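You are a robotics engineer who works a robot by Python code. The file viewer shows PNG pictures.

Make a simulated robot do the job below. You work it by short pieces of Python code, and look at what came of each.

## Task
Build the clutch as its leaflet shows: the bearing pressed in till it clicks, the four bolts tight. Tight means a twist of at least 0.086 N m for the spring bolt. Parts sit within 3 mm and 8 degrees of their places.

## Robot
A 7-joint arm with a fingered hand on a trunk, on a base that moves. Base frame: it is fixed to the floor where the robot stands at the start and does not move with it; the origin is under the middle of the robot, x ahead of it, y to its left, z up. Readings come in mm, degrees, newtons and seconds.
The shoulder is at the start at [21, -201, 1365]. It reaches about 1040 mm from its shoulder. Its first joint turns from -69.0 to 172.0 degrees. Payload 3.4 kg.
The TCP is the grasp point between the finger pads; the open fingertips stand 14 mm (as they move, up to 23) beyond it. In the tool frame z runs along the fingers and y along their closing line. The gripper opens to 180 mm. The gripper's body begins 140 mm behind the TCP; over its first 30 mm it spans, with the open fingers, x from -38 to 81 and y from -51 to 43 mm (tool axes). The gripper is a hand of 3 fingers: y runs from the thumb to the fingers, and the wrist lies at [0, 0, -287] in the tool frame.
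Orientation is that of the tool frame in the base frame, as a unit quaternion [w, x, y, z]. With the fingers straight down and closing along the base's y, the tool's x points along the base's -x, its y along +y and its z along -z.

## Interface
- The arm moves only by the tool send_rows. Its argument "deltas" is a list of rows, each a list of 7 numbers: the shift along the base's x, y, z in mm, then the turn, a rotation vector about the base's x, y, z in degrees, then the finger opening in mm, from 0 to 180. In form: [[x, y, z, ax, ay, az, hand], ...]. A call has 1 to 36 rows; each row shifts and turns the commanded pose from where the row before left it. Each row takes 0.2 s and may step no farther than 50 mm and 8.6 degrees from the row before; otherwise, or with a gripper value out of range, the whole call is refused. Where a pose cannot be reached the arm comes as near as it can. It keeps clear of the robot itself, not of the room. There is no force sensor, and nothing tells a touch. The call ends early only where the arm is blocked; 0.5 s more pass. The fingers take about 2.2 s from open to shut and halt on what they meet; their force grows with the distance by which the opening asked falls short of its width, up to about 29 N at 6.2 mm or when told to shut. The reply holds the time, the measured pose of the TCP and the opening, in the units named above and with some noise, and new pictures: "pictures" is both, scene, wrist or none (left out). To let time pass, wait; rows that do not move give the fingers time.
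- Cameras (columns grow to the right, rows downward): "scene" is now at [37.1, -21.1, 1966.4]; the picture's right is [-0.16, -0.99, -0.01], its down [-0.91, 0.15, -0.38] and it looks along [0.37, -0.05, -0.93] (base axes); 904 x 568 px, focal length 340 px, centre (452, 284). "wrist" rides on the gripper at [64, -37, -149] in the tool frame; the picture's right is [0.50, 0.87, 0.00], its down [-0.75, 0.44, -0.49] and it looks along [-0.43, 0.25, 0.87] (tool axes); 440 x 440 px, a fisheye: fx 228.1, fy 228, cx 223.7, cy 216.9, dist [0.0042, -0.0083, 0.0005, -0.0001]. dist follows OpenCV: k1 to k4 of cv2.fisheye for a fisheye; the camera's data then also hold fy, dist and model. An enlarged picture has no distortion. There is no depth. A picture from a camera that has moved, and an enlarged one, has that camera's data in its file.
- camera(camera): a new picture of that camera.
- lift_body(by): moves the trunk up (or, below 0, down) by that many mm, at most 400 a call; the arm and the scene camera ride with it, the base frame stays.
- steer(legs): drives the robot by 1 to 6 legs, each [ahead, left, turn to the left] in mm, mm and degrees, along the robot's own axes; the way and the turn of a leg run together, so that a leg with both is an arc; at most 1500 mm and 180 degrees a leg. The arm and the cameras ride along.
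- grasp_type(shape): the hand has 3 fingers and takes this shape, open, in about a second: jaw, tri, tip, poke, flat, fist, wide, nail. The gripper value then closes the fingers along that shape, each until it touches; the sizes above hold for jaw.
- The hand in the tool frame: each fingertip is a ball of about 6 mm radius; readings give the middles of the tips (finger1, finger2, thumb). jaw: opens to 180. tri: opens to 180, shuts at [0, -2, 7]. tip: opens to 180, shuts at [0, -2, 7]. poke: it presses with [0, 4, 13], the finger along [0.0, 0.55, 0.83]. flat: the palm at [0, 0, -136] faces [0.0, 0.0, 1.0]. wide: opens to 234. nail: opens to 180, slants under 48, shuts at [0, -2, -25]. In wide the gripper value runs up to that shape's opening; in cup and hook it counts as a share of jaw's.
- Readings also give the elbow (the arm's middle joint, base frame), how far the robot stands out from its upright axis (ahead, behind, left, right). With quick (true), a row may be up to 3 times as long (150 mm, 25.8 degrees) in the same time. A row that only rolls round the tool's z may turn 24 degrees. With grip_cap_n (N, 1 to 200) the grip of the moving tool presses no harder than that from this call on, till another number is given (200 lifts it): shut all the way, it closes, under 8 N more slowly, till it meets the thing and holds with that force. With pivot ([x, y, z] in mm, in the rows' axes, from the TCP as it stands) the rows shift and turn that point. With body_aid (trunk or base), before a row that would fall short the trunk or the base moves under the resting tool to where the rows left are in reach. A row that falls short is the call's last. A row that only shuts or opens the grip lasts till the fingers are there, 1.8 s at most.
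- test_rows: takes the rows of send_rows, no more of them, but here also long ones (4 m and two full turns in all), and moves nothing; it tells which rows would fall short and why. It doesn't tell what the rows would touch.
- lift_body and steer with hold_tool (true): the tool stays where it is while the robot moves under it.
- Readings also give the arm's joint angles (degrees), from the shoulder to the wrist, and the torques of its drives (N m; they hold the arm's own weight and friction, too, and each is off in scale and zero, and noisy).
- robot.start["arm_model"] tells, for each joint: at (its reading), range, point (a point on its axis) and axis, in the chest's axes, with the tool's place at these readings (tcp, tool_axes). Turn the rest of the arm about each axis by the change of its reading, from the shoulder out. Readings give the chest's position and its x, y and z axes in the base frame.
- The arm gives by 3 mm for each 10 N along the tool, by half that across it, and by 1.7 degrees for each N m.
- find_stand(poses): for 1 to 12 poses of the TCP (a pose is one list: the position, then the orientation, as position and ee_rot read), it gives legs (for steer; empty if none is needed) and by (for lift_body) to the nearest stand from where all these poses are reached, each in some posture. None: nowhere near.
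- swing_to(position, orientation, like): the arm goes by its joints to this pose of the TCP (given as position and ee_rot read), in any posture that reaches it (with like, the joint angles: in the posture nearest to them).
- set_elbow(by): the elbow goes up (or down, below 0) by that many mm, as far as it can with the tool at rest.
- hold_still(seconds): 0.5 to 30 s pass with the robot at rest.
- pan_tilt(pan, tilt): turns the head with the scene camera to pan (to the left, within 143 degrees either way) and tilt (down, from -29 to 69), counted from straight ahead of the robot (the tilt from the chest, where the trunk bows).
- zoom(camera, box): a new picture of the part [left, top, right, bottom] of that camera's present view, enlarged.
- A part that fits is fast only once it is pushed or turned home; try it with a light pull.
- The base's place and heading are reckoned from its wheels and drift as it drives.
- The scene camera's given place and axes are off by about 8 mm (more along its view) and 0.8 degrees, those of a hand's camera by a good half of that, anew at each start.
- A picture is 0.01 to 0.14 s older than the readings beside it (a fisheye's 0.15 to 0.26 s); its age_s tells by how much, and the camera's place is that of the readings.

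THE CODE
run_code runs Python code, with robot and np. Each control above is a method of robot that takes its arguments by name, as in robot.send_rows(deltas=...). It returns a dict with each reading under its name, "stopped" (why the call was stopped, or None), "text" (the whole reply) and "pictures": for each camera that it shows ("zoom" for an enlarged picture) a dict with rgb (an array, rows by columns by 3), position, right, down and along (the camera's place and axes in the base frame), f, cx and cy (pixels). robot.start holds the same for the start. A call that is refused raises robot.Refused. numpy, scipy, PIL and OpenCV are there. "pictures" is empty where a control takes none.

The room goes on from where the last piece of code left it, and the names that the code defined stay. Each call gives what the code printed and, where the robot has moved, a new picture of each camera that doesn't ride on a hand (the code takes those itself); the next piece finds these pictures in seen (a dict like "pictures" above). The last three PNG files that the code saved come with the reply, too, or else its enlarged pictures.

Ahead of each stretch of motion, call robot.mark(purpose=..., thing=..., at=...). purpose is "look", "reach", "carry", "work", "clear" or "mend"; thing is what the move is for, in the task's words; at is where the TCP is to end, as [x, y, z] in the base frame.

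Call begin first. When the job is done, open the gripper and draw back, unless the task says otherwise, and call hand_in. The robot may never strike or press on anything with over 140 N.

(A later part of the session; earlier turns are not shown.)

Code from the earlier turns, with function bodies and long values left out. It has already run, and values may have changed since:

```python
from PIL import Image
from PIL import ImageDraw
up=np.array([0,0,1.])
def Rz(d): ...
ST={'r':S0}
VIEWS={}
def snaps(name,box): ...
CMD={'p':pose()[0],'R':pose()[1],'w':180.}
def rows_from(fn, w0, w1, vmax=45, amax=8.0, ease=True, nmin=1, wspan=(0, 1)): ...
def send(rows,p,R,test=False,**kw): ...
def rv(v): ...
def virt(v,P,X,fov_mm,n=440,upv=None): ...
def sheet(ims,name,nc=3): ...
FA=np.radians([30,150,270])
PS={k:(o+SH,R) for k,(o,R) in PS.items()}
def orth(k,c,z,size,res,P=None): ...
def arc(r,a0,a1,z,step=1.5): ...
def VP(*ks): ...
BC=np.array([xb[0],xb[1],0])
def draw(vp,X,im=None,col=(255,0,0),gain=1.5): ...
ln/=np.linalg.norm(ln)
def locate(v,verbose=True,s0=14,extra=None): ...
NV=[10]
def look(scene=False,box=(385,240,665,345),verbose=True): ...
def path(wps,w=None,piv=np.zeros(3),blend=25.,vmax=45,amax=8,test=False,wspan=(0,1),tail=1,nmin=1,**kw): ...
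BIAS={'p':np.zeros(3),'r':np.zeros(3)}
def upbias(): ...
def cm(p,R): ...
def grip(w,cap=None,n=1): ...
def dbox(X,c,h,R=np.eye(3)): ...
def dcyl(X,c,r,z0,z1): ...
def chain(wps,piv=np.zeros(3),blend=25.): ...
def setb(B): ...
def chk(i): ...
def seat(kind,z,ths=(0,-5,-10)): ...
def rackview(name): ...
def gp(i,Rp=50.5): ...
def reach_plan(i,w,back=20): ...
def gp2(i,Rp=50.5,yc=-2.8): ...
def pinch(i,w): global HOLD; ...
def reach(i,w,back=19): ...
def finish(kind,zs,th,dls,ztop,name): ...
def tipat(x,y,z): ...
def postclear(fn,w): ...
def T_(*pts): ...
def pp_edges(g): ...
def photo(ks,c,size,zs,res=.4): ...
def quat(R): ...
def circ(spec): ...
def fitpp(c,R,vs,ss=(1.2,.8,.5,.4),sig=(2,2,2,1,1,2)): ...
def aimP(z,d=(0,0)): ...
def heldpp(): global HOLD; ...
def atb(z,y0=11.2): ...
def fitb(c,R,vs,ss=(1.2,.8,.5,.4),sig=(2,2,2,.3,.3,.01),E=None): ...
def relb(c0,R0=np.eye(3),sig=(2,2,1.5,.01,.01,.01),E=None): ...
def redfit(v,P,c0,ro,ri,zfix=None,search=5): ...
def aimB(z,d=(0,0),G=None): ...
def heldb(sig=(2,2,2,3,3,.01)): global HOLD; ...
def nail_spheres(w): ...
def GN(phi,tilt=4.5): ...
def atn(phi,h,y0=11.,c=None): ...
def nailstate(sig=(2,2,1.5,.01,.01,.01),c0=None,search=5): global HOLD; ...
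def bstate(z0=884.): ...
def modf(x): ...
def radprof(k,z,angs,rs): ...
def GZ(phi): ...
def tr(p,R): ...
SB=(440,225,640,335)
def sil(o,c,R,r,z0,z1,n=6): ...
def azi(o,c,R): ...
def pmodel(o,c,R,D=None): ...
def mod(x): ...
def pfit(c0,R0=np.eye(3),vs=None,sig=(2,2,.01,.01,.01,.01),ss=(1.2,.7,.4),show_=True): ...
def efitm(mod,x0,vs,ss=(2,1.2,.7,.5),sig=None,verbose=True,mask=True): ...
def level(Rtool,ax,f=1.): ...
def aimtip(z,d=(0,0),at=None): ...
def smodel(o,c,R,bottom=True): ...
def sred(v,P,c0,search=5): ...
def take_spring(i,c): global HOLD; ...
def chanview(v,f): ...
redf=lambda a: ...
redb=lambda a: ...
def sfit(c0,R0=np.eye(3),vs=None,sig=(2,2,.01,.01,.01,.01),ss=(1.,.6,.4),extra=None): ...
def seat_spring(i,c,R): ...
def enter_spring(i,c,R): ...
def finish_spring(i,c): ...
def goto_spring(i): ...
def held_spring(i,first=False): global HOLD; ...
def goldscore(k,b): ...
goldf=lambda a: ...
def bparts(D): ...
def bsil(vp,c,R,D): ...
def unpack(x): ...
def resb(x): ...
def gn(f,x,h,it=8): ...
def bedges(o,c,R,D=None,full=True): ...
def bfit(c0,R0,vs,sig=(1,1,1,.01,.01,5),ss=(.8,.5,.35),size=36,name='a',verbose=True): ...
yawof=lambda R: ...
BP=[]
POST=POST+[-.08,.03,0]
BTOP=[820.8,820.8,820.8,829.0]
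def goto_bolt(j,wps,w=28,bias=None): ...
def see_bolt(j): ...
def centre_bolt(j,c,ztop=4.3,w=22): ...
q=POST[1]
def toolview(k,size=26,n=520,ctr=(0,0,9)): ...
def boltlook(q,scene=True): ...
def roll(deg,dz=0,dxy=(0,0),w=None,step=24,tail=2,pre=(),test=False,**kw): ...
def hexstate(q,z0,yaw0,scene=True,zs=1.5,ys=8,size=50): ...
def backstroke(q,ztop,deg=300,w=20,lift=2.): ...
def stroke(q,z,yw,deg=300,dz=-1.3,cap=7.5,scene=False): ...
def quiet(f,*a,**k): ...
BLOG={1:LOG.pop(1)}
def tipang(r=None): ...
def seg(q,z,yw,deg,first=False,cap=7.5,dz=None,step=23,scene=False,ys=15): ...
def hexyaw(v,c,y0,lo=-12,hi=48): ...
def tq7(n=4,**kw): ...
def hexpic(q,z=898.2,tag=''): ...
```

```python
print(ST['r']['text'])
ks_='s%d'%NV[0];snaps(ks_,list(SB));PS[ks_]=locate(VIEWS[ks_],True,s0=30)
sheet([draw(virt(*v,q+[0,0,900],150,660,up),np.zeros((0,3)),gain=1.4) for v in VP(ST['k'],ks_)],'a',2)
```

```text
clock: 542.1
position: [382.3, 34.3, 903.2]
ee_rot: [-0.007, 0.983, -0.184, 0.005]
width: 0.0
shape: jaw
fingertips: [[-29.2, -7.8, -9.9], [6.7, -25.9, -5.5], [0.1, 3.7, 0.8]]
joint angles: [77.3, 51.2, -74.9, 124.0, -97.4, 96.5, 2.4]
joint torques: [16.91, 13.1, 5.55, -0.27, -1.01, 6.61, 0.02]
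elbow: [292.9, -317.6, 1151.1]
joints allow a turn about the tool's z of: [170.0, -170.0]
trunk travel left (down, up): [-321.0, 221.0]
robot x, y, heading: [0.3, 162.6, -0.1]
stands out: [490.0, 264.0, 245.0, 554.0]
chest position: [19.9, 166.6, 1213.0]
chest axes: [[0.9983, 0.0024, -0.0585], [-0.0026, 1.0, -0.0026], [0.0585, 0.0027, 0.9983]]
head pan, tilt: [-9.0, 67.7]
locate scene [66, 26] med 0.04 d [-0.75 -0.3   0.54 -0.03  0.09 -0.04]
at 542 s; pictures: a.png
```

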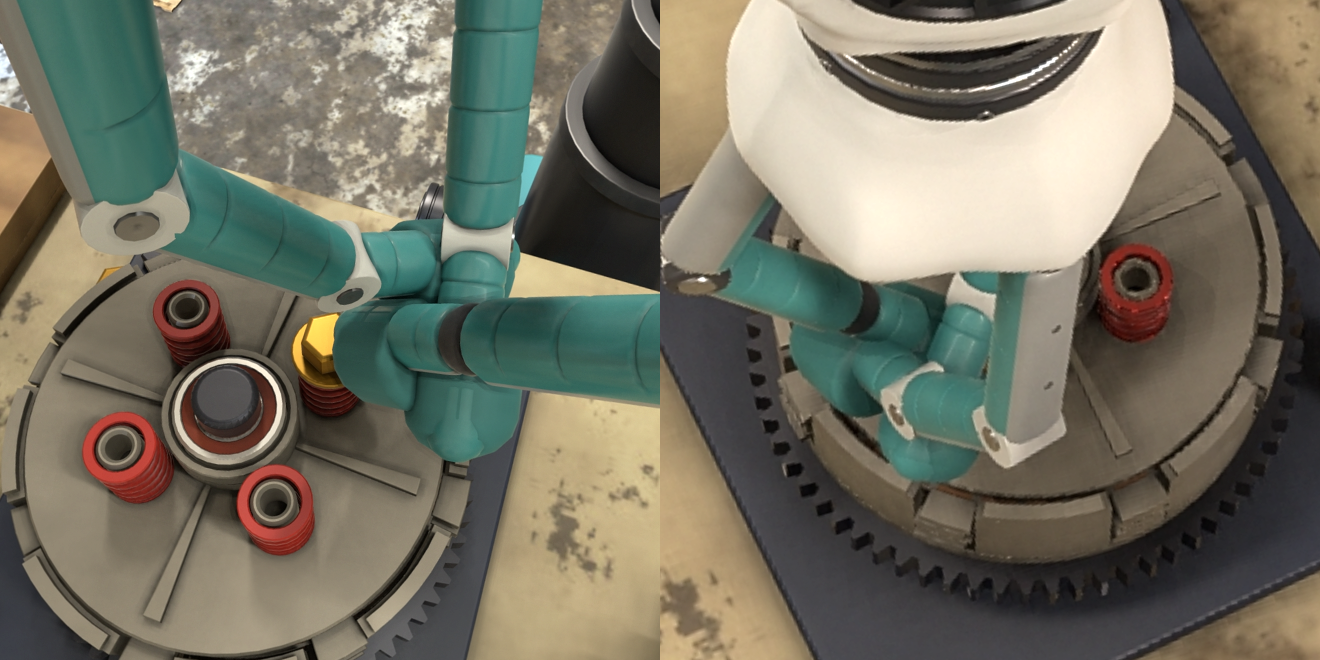

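```python
robot.mark(purpose='mend',thing='spring bolt',at=[float(x) for x in CMD['p']+[0,0,22]])
send([[0,0,2,0,0,0,0],[0,0,6,0,0,0,0],[0,0,8,0,0,0,0],[0,0,6,0,0,0,0],[0,0,0,0,0,0,28],[0,0,0,0,0,0,28]],CMD['p']+[0,0,22],CMD['R'],grip_cap_n=2,pictures='none')
z,yw=hexstate(q,898,34,scene=True,size=110);BLOG[1].append((z,yw))
```

```text
t 544.0 pos [381.5, 22.7, 923.6] q [0.001, 0.983, -0.186, 0.004] w 27.2 stopped None
  joints [79.3, 50.9, -73.7, 124.0, -95.0, 99.5, 3.0] tq [17.48, 2.2, 9.06, 1.4, 0.78, -0.15, -0.08] tips [[18.0, 10.0, 6.8], [-17.0, 10.6, 6.8], [0.4, -19.8, 7.4]]
  err [-4.65  2.85  3.56] [ 0.1  -0.01  0.38]
locate wrist [47, 0] med 0.04 d [-0.24  0.23 -0.91 -0.08  0.19 -0.42]
w192 tool [380.79  24.78 923.5 ] minus cmd [-5.36  4.93  3.46] [ 0.22 -0.06  0.84]
locate scene [70, 26] med 0.04 d [-0.23 -0.14  0.54 -0.01  0.05 -0.05]
fit [380.81  25.36 897.3    0.05  -0.02  -0.54] [(81, 0.15), (83, 0.14)]
bolt top [  0.03   0.05 897.3 ] yaw 33.46487875215708 | tool [  0.01  -0.53 923.5 ] yaw -20.965077871633845 bias [-5.36  4.93  3.46] tilt [-0.48  0.08]
at 544 s; pictures: scene, a.png
```

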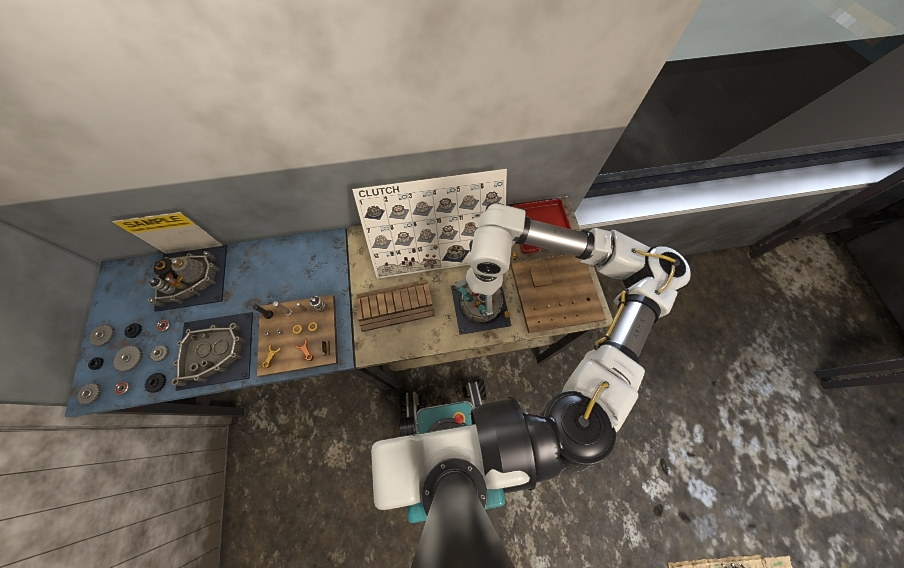

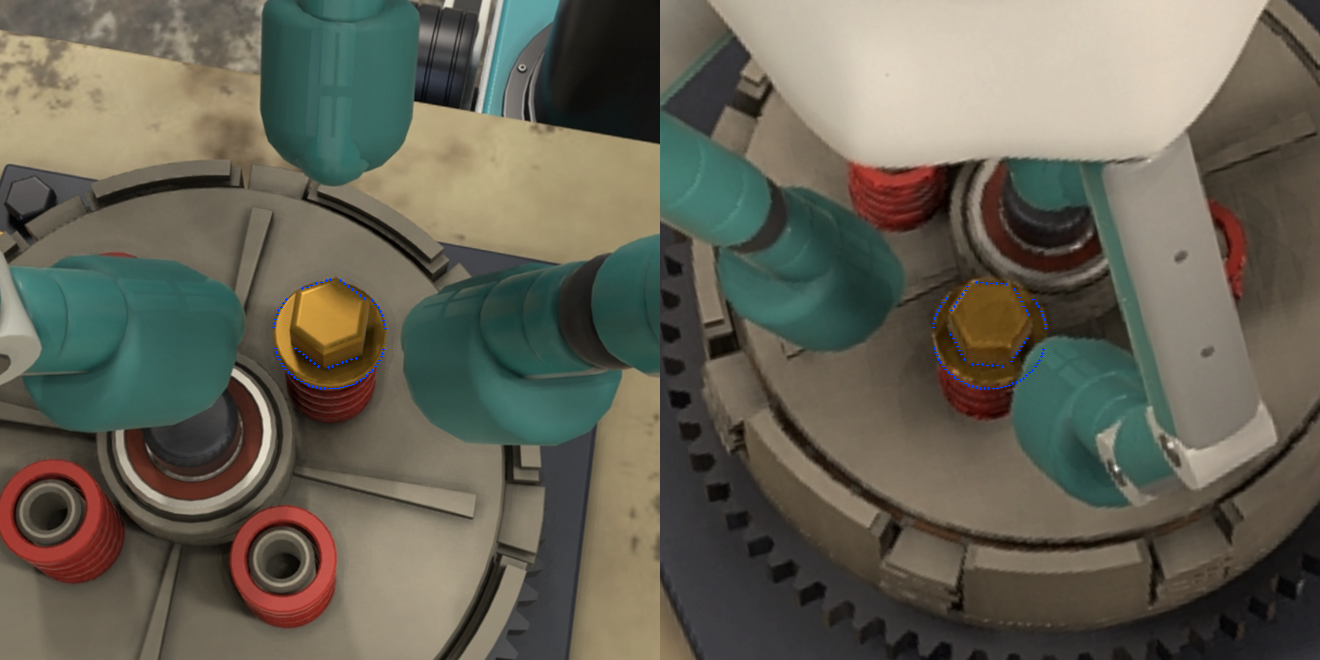

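```python
bd=BP[3][0];u=(bd-np.r_[BC[:2],0])*[1,1,0];print(np.linalg.norm(u),np.degrees(np.arctan2(u[1],u[0])));u/=np.linalg.norm(u);B3=np.r_[BC[:2],0]
X0=B3+u*68+[0,0,828];ims=[]
for k in ('w152','w141','w104','s142'):
    vp=virt(VIEWS[k],PS[k],X0,80,600,up);im=draw(vp,arc(70,190,290,822,1)[0]+B3,gain=2.2);im=draw(vp,arc(61,190,290,867.2,1)[0]+B3,im,col=(0,255,0));im=draw(vp,arc(61,190,290,822,1)[0]+B3,im,col=(0,255,255));ims.append(im)
sheet(ims,'a',2)
```

```text
83.9529975658817 -121.5212743984705
at 544 s; pictures: a.png
```

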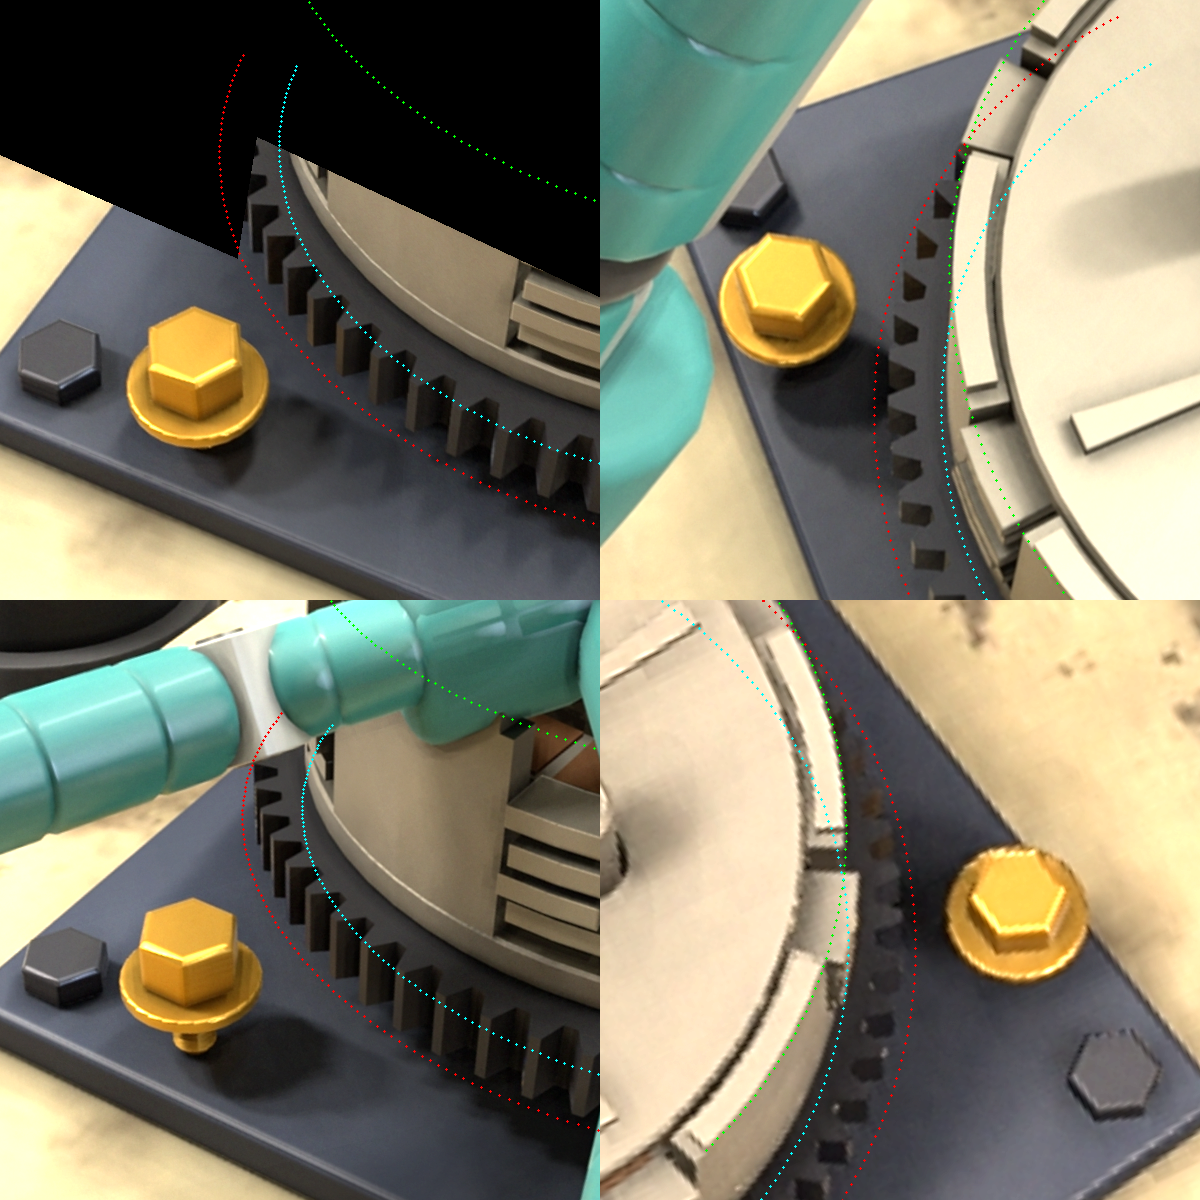

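```python
ims=[]
for zz in (829,832):
  for k in ('w152','w141','s142'):
    im,Gd=orth(k,(368,-52),zz,50,.1);im=Image.fromarray(np.clip(im*3.,0,255).astype(np.uint8));d=ImageDraw.Draw(im)
    for r_,col in ((68,(255,0,0)),(61,(0,255,0))):
        for X in arc(r_,200,280,zz,1)[0]+B3:
            u_=249.5-(X[1]+52)/.1;v_=249.5-(X[0]-368)/.1;d.ellipse([u_-1,v_-1,u_+1,v_+1],fill=col)
    d.text((3,3),'%s z=%d'%(k,zz),fill=(255,255,0));ims.append(im)
sheet(ims,'a',3)
```

```text
at 544 s; pictures: a.png
```

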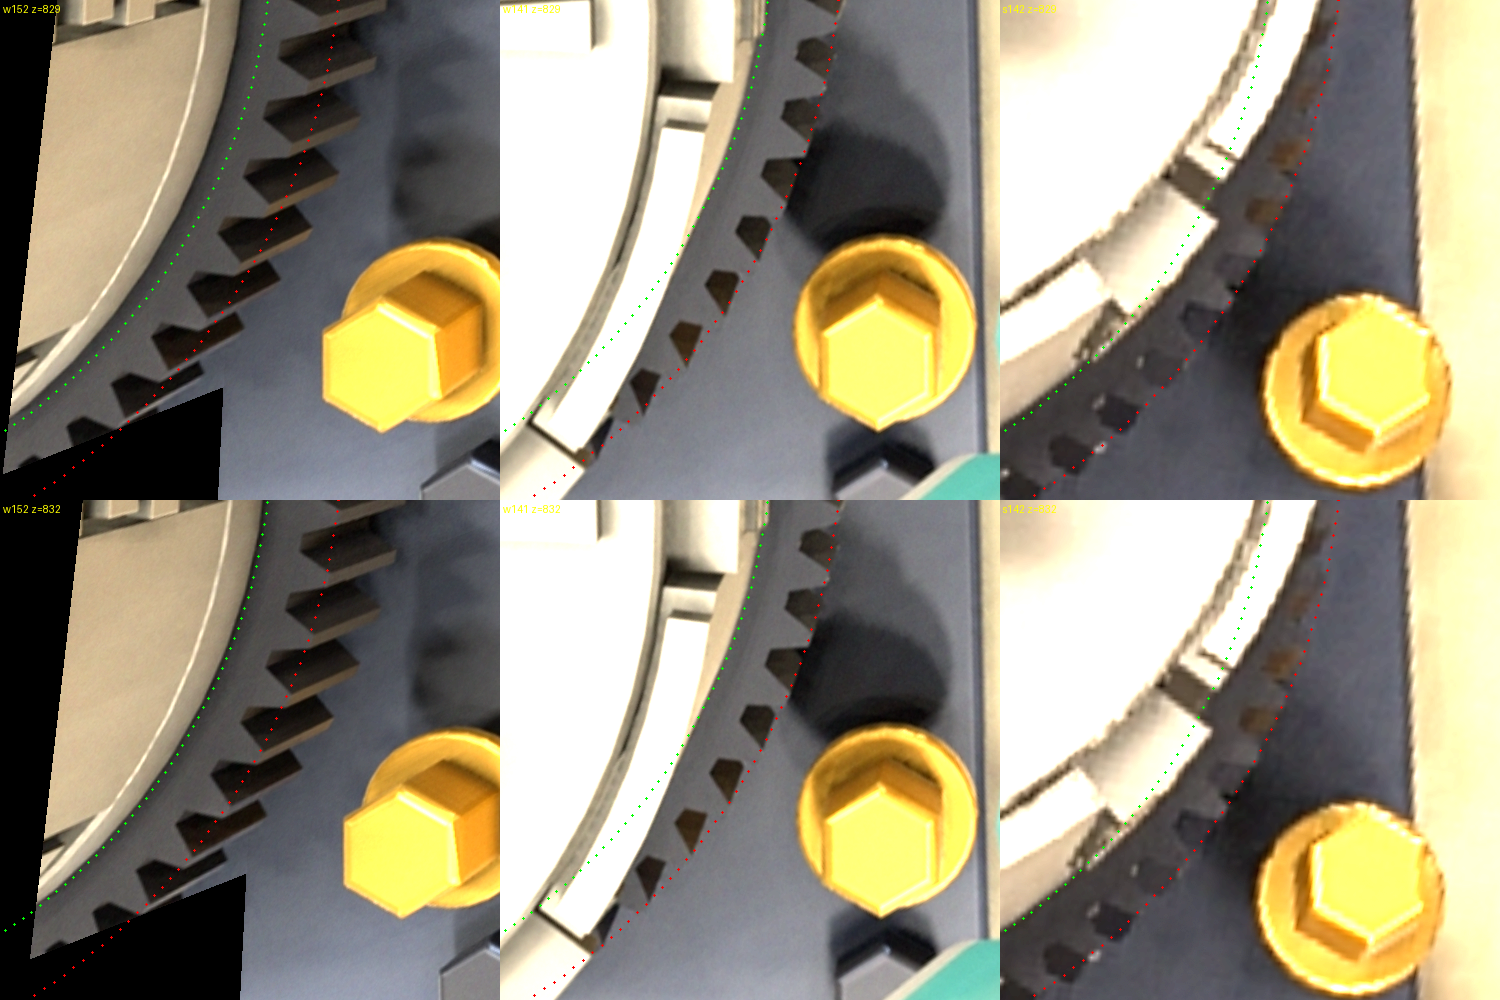

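```python
def spheres2(w):
    r=w/2+6;S=[]
    for i in range(3):
        u=np.array([np.cos(FA[i]),np.sin(FA[i]),0]);T=np.radians(np.interp(r,[6,16,65],[42,40,22] if i<2 else [34,32,10]))
        t=u*r+[0,0,7];a=t+u*39*np.sin(T)-[0,0,39*np.cos(T)];kn=u*np.interp(r,[6,16,70],[54,59,82])+[0,0,-74];b=u*35+[0,0,-140]
        for s in np.linspace(0,1,14): S.append([*(t+(a-t)*s),6.3])
        for s in np.linspace(0,1,14): S.append([*(a+(kn-a)*s),7.7])
        for s in np.linspace(0,1,6): S.append([*(kn+(b-kn)*s),10])
    return np.array(S+[[0,0,-160,50],[0,0,-200,45],[0,0,-245,48],[0,0,-287,62],[62,-37,-152,24]],float)
def near(p,G,w):
    S=spheres2(w);X=p+S[:,:3]@G.T;D=dict(gear=dcyl(X,BC,68,800,830.5),wall=dcyl(X,BC,61,800,867.3),springs=dcyl(X,BC,37,800,898))
    D['lugs']=np.min([dbox(X,np.r_[BC[:2]+60*np.array([np.cos(a),np.sin(a)]),848],np.array([3.2,6,16]),Rz(np.degrees(a))) for a in np.radians(1.28+45*np.arange(8))],0)
    D['board']=dbox(X,np.array([408,-238,809]),np.array([117.5,120.5,10]),Rz(1.3));D['tray']=dbox(X,np.array([650,-260,815]),np.array([96,100,15]))
    lf=(np.array([546,0,805])-X)@(ln*np.sign(ln[0]));D['leaflet']=np.hypot(np.maximum(lf,0),np.maximum(-97-X[:,1],0))+np.minimum(lf,0)*(X[:,1]>-97)
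    return {k:round(float((v-S[:,3]).min()),1) for k,v in D.items()}
def lean(G,az,deg): return rv(np.array([-np.sin(np.radians(az)),np.cos(np.radians(az)),0])*deg)@G
b=np.r_[BP[3][0][:2],BTOP[3]]
for phi in (24,27,30):
    G=lean(GZ(phi),238.5,2.5);print(phi,near(b+[0,0,-2.8]-G@[0,0,7],G,20),near(b+[0,0,10]-G@[0,0,7],G,20))
GD=lean(GZ(27),238.5,2.5);ou=np.array([np.cos(np.radians(238.5)),np.sin(np.radians(238.5)),0])
setb(dict(p=np.array([-4.7,5.,3.6]),r=np.array([.25,.1,.7])))
w2=cm(b+ou*7+[0,0,88],GD);w3=cm(b+ou*3+[0,0,45],GD);w4=cm(b+ou*1+[0,0,17],GD)
fn=chain([w2,w3,w4],np.zeros(3),14)
print([min(near(fn(s)[0]+BIAS['p'],fn(s)[1],22).values()) for s in np.linspace(0,1,15)])
robot.mark(purpose='reach',thing='spring bolt',at=[float(x) for x in w4[0]])
path([w2,w3,w4],w=20,blend=14,vmax=25,wspan=(0,.5),tail=3,grip_cap_n=7.5,pictures='none')
c,R=see_bolt(3);print(near(ST['p'],ST['R'],20))
```

```text
24 {'gear': 0.8, 'wall': 2.5, 'springs': 26.4, 'lugs': 2.9, 'board': 30.7, 'tray': 172.5, 'leaflet': 148.9} {'gear': 5.7, 'wall': 4.1, 'springs': 26.4, 'lugs': 2.9, 'board': 38.2, 'tray': 177.0, 'leaflet': 155.3}
27 {'gear': 1.7, 'wall': 4.6, 'springs': 28.6, 'lugs': 3.8, 'board': 29.9, 'tray': 173.9, 'leaflet': 148.8} {'gear': 6.2, 'wall': 5.8, 'springs': 28.6, 'lugs': 4.4, 'board': 37.7, 'tray': 178.0, 'leaflet': 155.2}
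30 {'gear': 1.4, 'wall': 4.1, 'springs': 28.1, 'lugs': 1.7, 'board': 29.3, 'tray': 175.4, 'leaflet': 148.7} {'gear': 6.2, 'wall': 4.3, 'springs': 28.1, 'lugs': 3.3, 'board': 37.2, 'tray': 179.2, 'leaflet': 155.1}
[12.3, 11.5, 10.9, 10.2, 9.5, 9.4, 14.1, 22.4, 32.3, 36.5, 27.2, 16.8, 9.6, 6.4, 4.7]
t 546.7 pos [357.2, -68.5, 844.0] q [-0.016, 0.973, 0.23, 0.017] w 19.4 stopped None
  joints [70.6, 71.0, -78.1, 128.4, -101.9, 84.5, -59.6] tq [13.41, 5.65, 8.54, 2.48, 0.78, -0.23, -0.05] tips [[13.7, 8.0, 7.8], [-13.9, 7.9, 7.2], [-0.4, -16.7, 7.3]]
  err [-3.4   2.24  1.6 ] [ 0.36 -0.05  0.3 ]
locate wrist [32, 0] med 0.03 d [-2.09  0.84 -1.03  0.03  0.08 -0.41]
w193 tool [356.   -66.69 844.59] minus cmd [-4.6   4.05  2.19] [0.44 0.06 0.83]
locate scene [62, 56] med 0.02 d [-0.21 -0.74  0.57 -0.05  0.05 -0.05]
fit [356.41 -65.1  829.     0.    -0.     0.29] [(72, 0.12)]
bolt [356.41 -65.1  829.  ] vs known [-0.02 -0.21 -0.  ] in tool [ 0.47 -0.83 15.65]
{'gear': 6.3, 'wall': 6.5, 'springs': 29.8, 'lugs': 5.6, 'board': 35.5, 'tray': 177.1, 'leaflet': 154.7}
at 547 s; pictures: scene, a.png
```

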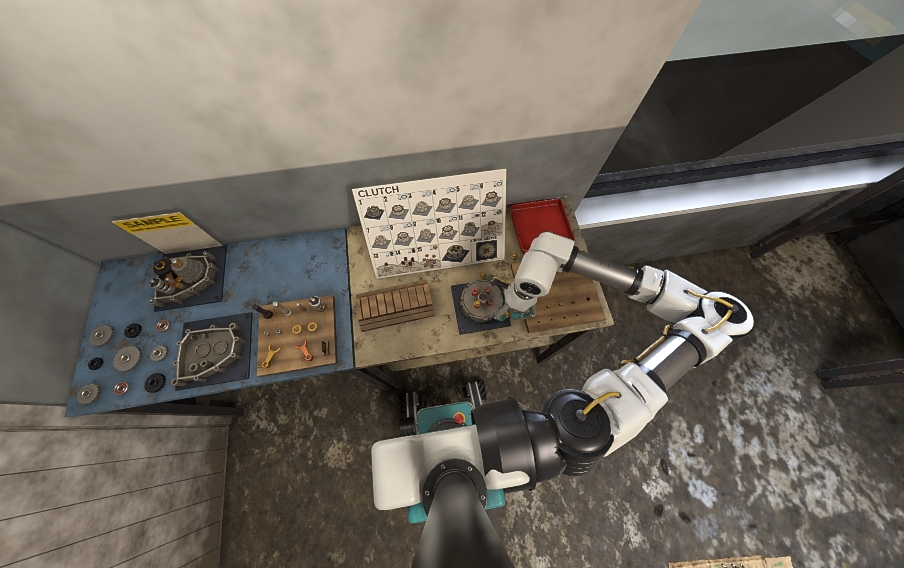

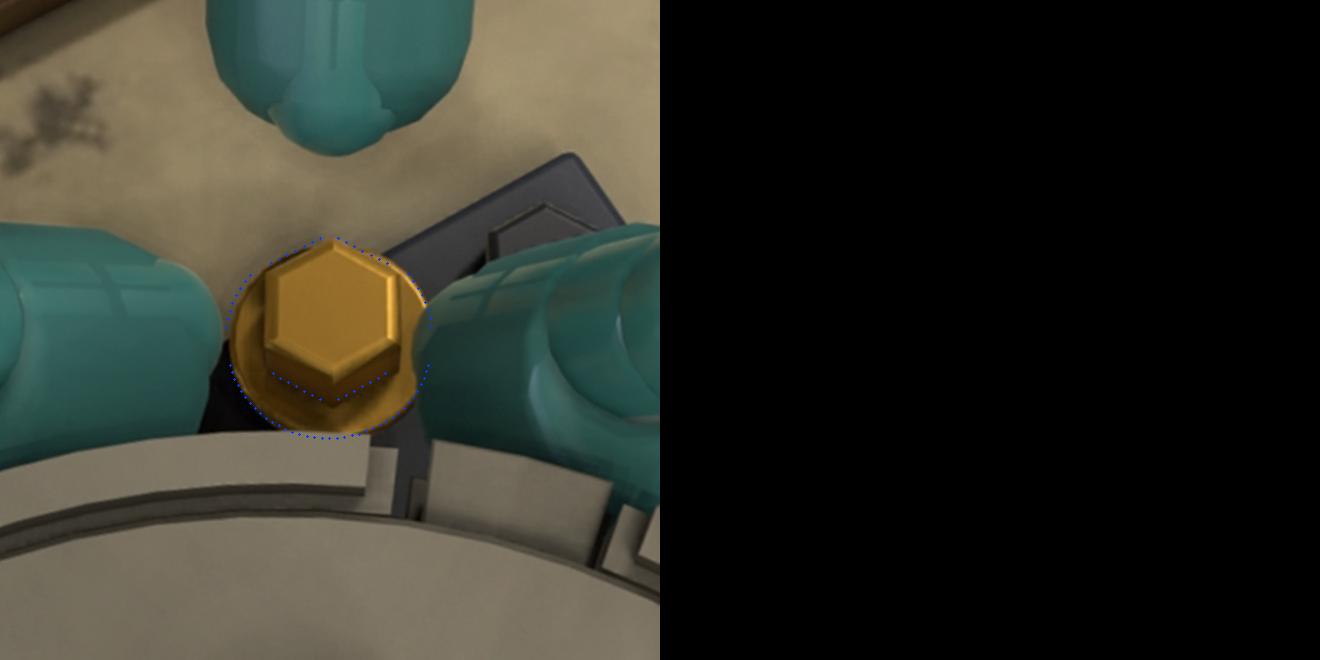

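```python
d=c+[0,0,-3.]-ST['R']@[0,0,7.1]-ST['p']+ou*.2+[0,0,-.4];print(d)
robot.mark(purpose='reach',thing='spring bolt',at=[float(x) for x in CMD['p']+d])
send([[d[0]*.7,d[1]*.7,d[2]*.25,0,0,0,20],[d[0]*.3,d[1]*.3,d[2]*.35,0,0,0,20],[0,0,d[2]*.25,0,0,0,20],[0,0,d[2]*.15,0,0,0,20]]+[[0,0,0,0,0,0,20]]*3,CMD['p']+d,CMD['R'],pictures='none')
c,R=see_bolt(3);print(near(ST['p'],ST['R'],20),'grip point in tool',ST['R'].T@(c-[0,0,3]-ST['p']))
```

```text
[  0.14   1.13 -11.9 ]
t 548.2 pos [355.3, -67.3, 832.6] q [-0.016, 0.973, 0.23, 0.017] w 19.4 stopped None
  joints [69.5, 70.6, -78.7, 128.0, -103.2, 83.5, -59.4] tq [12.62, 5.78, 8.82, 2.76, 0.83, -0.19, -0.02] tips [[13.7, 8.0, 7.8], [-13.9, 7.9, 7.2], [-0.4, -16.7, 7.3]]
  err [-5.44  2.31  2.1 ] [ 0.36 -0.05  0.3 ]
locate wrist [28, 0] med 0.05 d [-0.15 -0.93  0.23  0.01  0.06 -0.36]
w194 tool [355.76 -65.84 833.22] minus cmd [-4.98  3.77  2.72] [ 0.44 -0.    0.85]
locate scene [60, 56] med 0.02 d [-0.36 -0.83  0.6  -0.05  0.06 -0.05]
fit [356.39 -64.7  829.    -0.     0.    -0.35] [(57, 0.07)]
bolt [356.39 -64.7  829.  ] vs known [-0.03  0.18 -0.  ] in tool [ 0.91 -0.61  4.28]
{'gear': 2.6, 'wall': 5.6, 'springs': 29.6, 'lugs': 4.5, 'board': 29.3, 'tray': 174.0, 'leaflet': 149.3} grip point in tool [ 0.79 -0.54  7.28]
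at 548 s; pictures: scene, a.png
```

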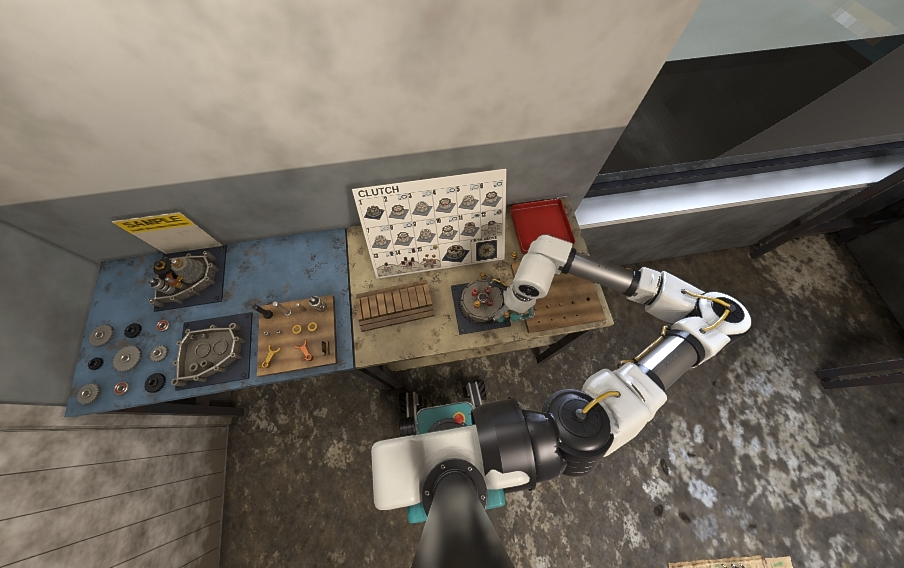

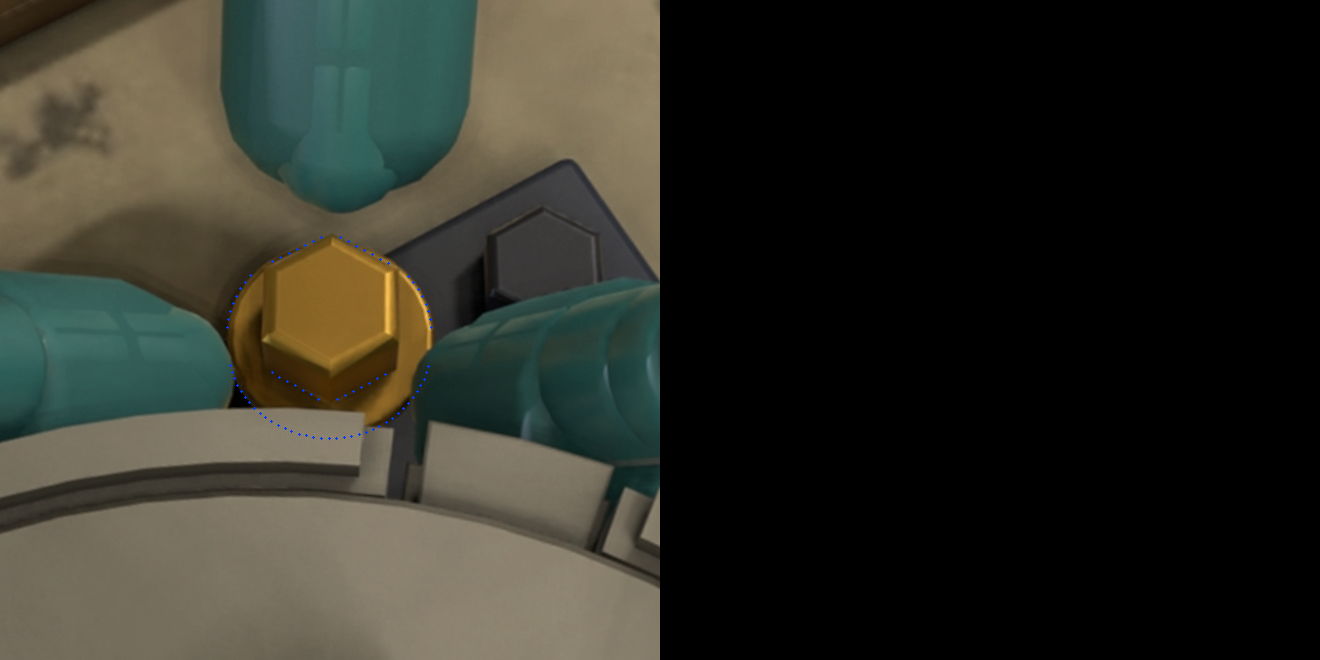

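```python
KS=ST['k'];FOOT=np.r_[BP[3][0][:2],BTOP[3]-21.]
r=grip(0,7.5)
look(False);KG=ST['k'];TIP=ST['R'].T@(FOOT-ST['p']);print('foot in tool',TIP)
def pair(*ks):
    ims=[Image.fromarray(np.clip(toolview(k)['rgb']*1.6,0,255).astype(np.uint8)) for k in ks]
    for im in ims:
        d=ImageDraw.Draw(im)
        for t in range(20,520,40):
            for u in range(20,520,40): d.point([(t,u),(t+1,u),(t,u+1),(t+1,u+1)],fill=(255,255,255))
    sheet(ims,'a',len(ims))
pair(KS,KG)
```

```text
t 549.3 pos [355.3, -67.4, 832.8] q [-0.016, 0.973, 0.23, 0.017] w 11.6 stopped None
  joints [69.5, 70.6, -78.6, 128.0, -103.2, 83.5, -59.4] tq [12.82, 5.27, 8.66, 2.49, 0.82, -0.18, -0.03] tips [[9.1, 4.9, 6.7], [-8.8, 5.5, 7.2], [0.1, -10.8, 6.1]]
  err [-5.44  2.21  2.3 ] [ 0.36 -0.05  0.3 ]
locate wrist [28, 0] med 0.04 d [-0.27 -1.02  0.34 -0.01  0.05 -0.34]
w195 tool [355.67 -65.85 833.19] minus cmd [-5.07  3.75  2.69] [ 0.43 -0.01  0.82]
foot in tool [ 0.1   0.11 25.22]
at 549 s; pictures: scene, a.png
```

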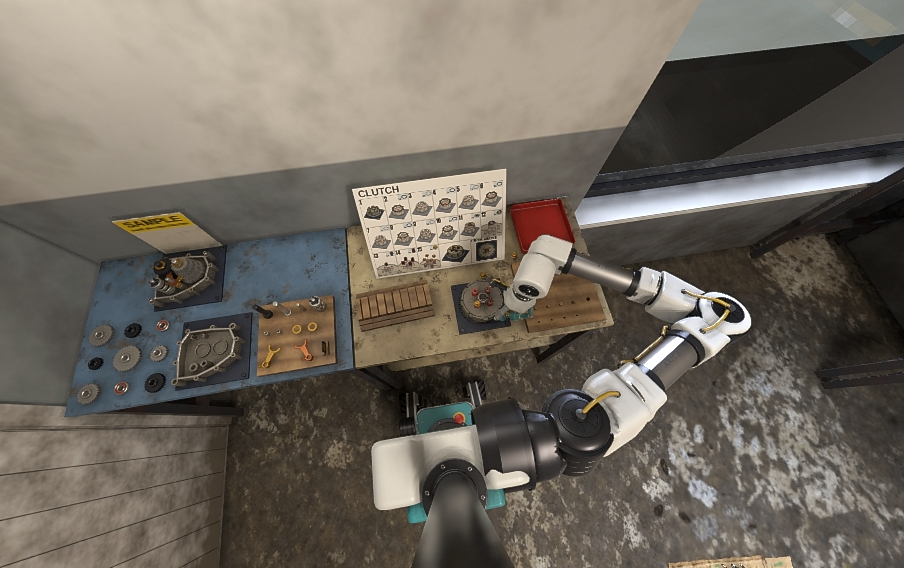

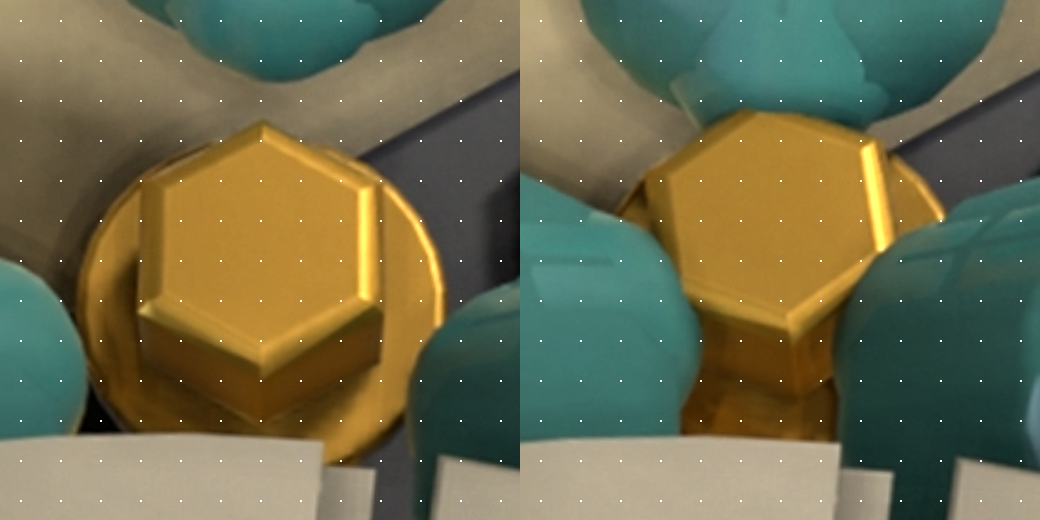

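```python
q=POST[2];G=GZ(27);TOPT=np.array([-.35,.15,4.2])
w1=(CMD['p']+[0,0,62]+ou*4,CMD['R']);setb(dict(p=np.array([-5.3,5.,3.7]),r=np.array([.35,.15,.8])))
w2=cm([360,-55,922],G);w3=cm(q+[-1,-3,923],G);w4=cm(q+[0,0,890.]-G@TIP,G)
robot.mark(purpose='carry',thing='spring bolt',at=[float(x) for x in w4[0]])
path([w1,w2,w3,w4],blend=9,vmax=22,tail=3,pictures='none')
def heldbolt(q,yaw0,R0=None):
    look(True,box=SB);upbias();vs=VP(ST['k'],ST['ks'])
    ax=ST['R']@(TOPT-TIP);ax/=np.linalg.norm(ax);R0=rv(np.degrees(np.cross([0,0,1],ax)))@Rz(yaw0)
    c,R,ims=bfit(ST['p']+ST['R']@TOPT,R0,vs,sig=(1,1,.5,2,2,6),ss=(1.,.7,.5,.35),size=40,name='b')
    print('in tool',ST['R'].T@(c-ST['p']),'tilt',np.degrees(R[:2,2]),'yaw',yawof(R),'top',c-q,'tip',c-21*R[:,2]-q,'tip0',ST['p']+ST['R']@TIP-q,'top0',ST['p']+ST['R']@TOPT-q)
    pair(KG,ST['k']);return c,R
c,R=heldbolt(q,42)
```

```text
t 551.7 pos [382.3, -16.1, 914.4] q [0.001, 0.973, 0.231, 0.001] w 11.0 stopped None
  joints [77.9, 57.4, -73.4, 124.4, -95.1, 97.7, -51.1] tq [16.09, 3.24, 9.3, 1.8, 0.81, -0.22, -0.06] tips [[8.2, 6.3, 7.1], [-9.9, 4.5, 7.3], [0.9, -11.0, 7.1]]
  err [-4.5   1.6   2.88] [0.26 0.01 0.51]
locate wrist [51, 7] med 0.03 d [-1.28  0.4   0.75 -0.07  0.13 -0.32]
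w196 tool [382.2  -13.5  914.07] minus cmd [-4.59  4.2   2.55] [0.29 0.12 0.91]
locate scene [55, 43] med 0.03 d [-0.55 -0.69  0.53 -0.04  0.07 -0.04]
fit [381.35 -13.83 909.73  -0.09  -0.52   1.79] [(34, 0.04), (34, 0.16)]
in tool [-0.91 -0.1   4.34] tilt [-1.51 -0.89] yaw 43.799781078197434 top [ -0.28  -1.08 909.73] tip [  0.27  -0.76 888.74] tip0 [  0.72  -0.83 888.85] top0 [  0.33  -1.05 909.87]
at 552 s; pictures: scene, b.png, a.png
```

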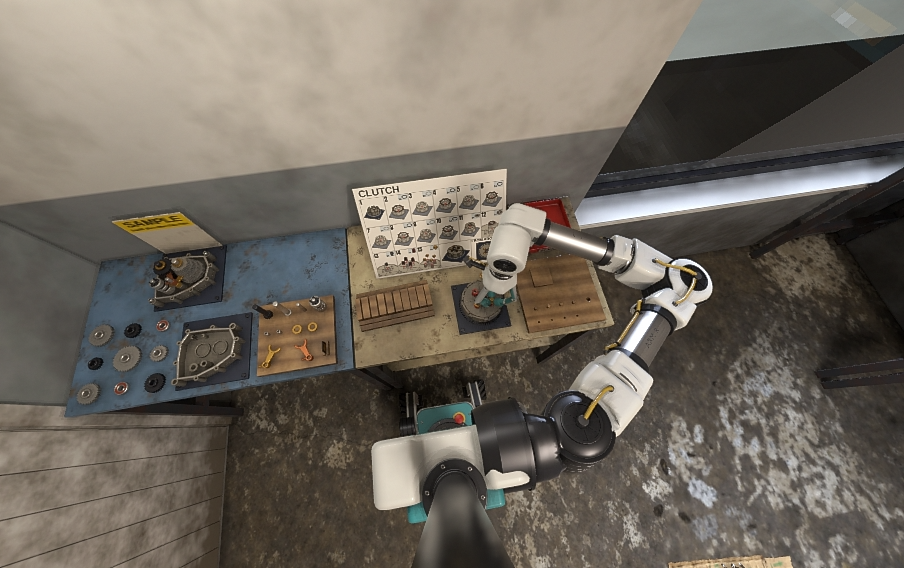

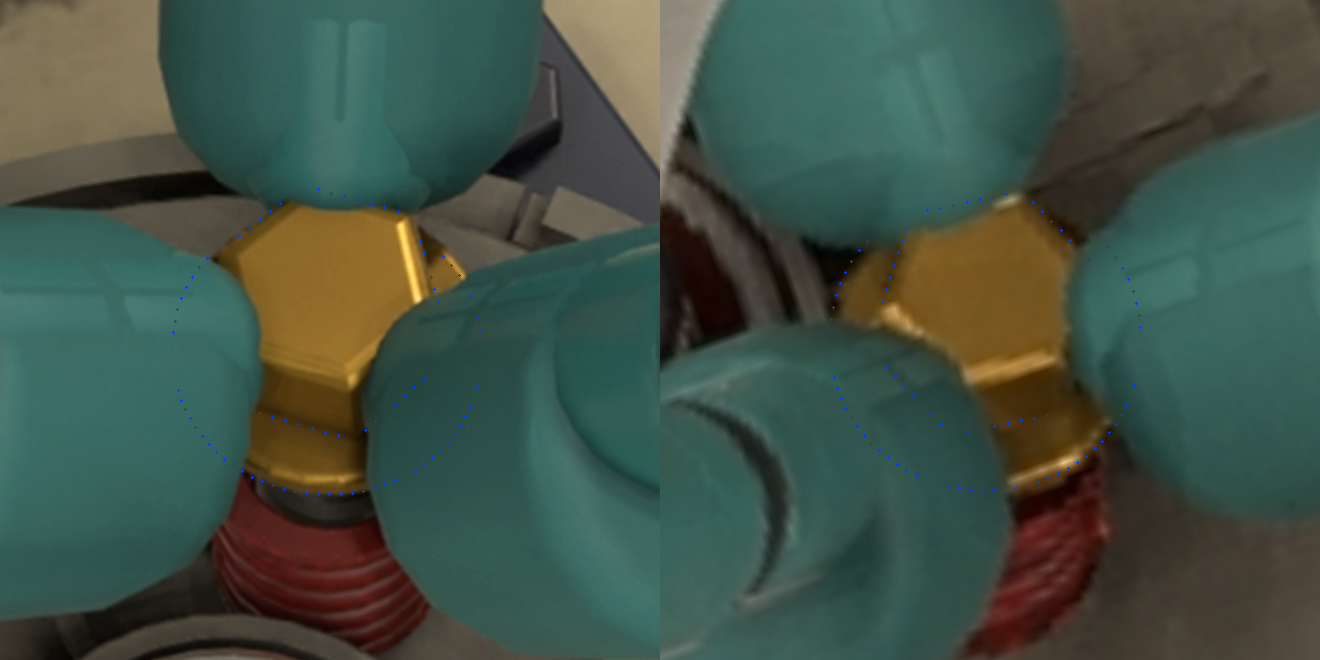

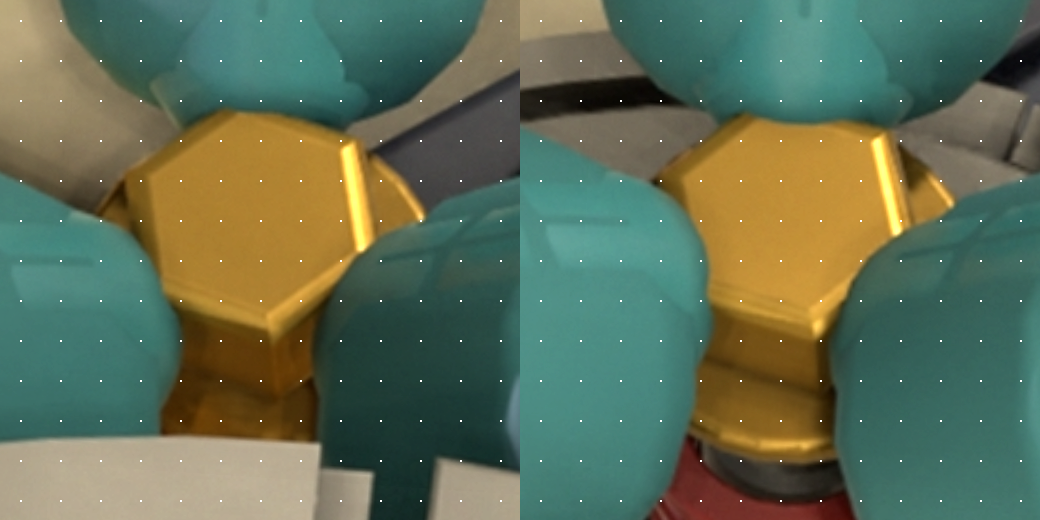

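```python
def enter_bolt(q,c,R,tipw=None):
    global TIP,TOPT,KG
    tipw=c-21*R[:,2] if tipw is None else tipw
    TIP=ST['R'].T@(tipw-ST['p']);TOPT=ST['R'].T@(c-ST['p']);KG=ST['k']
    ax=(c-tipw)/np.linalg.norm(c-tipw);G=level(ST['R'],ax,.6)
    t=cm(q+[0,0,888.]-G@TIP,G)
    robot.mark(purpose='carry',thing='spring bolt',at=[float(x) for x in t[0]-[0,0,4.4]])
    ra,pa,Ra=rows_from(chain([t],TIP,1),0,0,2,1)
    send(ra+[[0,0,0,0,0,0,0],[0,0,-1,0,0,0,0],[0,0,-1.7,0,0,0,0],[0,0,-1.7,0,0,0,0]]+[[0,0,0,0,0,0,0]]*3,t[0]-[0,0,4.4],Ra,pictures='none')
    boltlook(q);print('z off',ST['p'][2]-CMD['p'][2])
enter_bolt(q,c,R,c-21*R[:,2]+[.1,0,0])
```

```text
t 553.6 pos [382.8, -13.9, 908.0] q [0.002, 0.973, 0.231, -0.008] w 10.8 stopped None
  joints [77.6, 56.7, -73.8, 123.4, -95.1, 98.1, -51.3] tq [16.22, 2.75, 8.82, 1.81, 1.19, -0.21, -0.07] tips [[9.1, 5.2, 7.2], [-8.3, 5.9, 6.0], [0.3, -10.2, 7.0]]
  err [-4.1   2.8   1.62] [ 0.44 -0.08  0.51]
locate wrist [50, 5] med 0.02 d [-0.21  0.17 -0.49  0.07  0.15 -0.43]
w197 tool [382.35 -12.39 909.59] minus cmd [-4.55  4.31  3.21] [ 0.49 -0.02  0.93]
locate scene [56, 39] med 0.03 d [-0.5  -0.59  0.55 -0.04  0.07 -0.04]
tip vs post [  0.11   0.2  884.26] top [ -0.21  -0.   905.26] tool tilt [0.9  0.39]
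z off 3.212391938612427
at 554 s; pictures: scene, a.png
```

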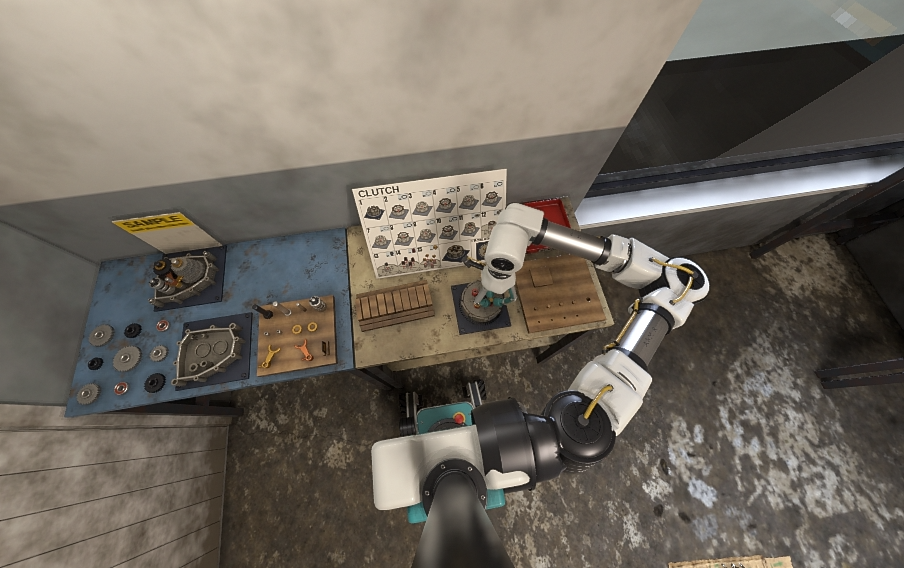

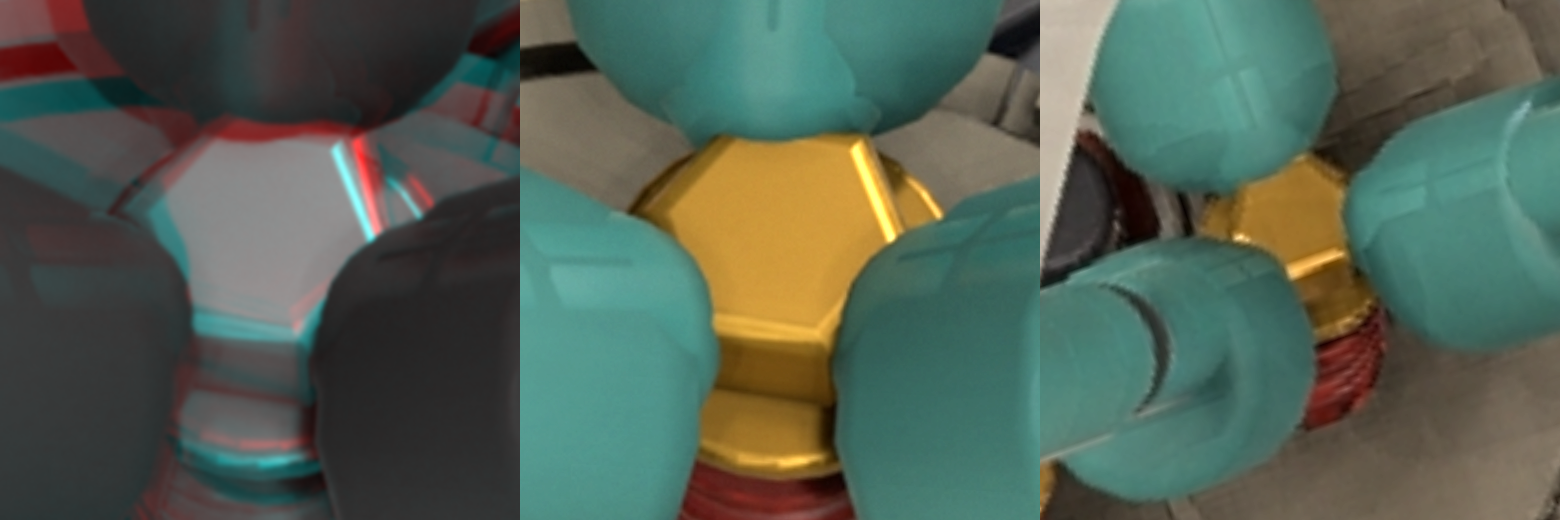

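```python
vs=VP(ST['k'],ST['ks'])
c,R,_=bfit(q+[.2,.5,905.2],Rz(52),vs,sig=(1,1,.5,3,3,6),ss=(1.,.7,.5,.35),size=40)
print('tilt',np.degrees(R[:2,2]),'yaw',yawof(R),'top',c-q,'tip',c-21*R[:,2]-q,'hand yaw',yawof(ST['R']))
```

```text
fit [382.32 -12.5  904.76   2.01   0.58  -2.27] [(35, 0.07), (30, 0.17)]
tilt [ 1.93 -0.82] yaw 49.743816300141795 top [  0.69   0.24 904.76] tip [ -0.02   0.54 883.78] hand yaw 27.13299917589452
at 554 s; pictures: a.png
```

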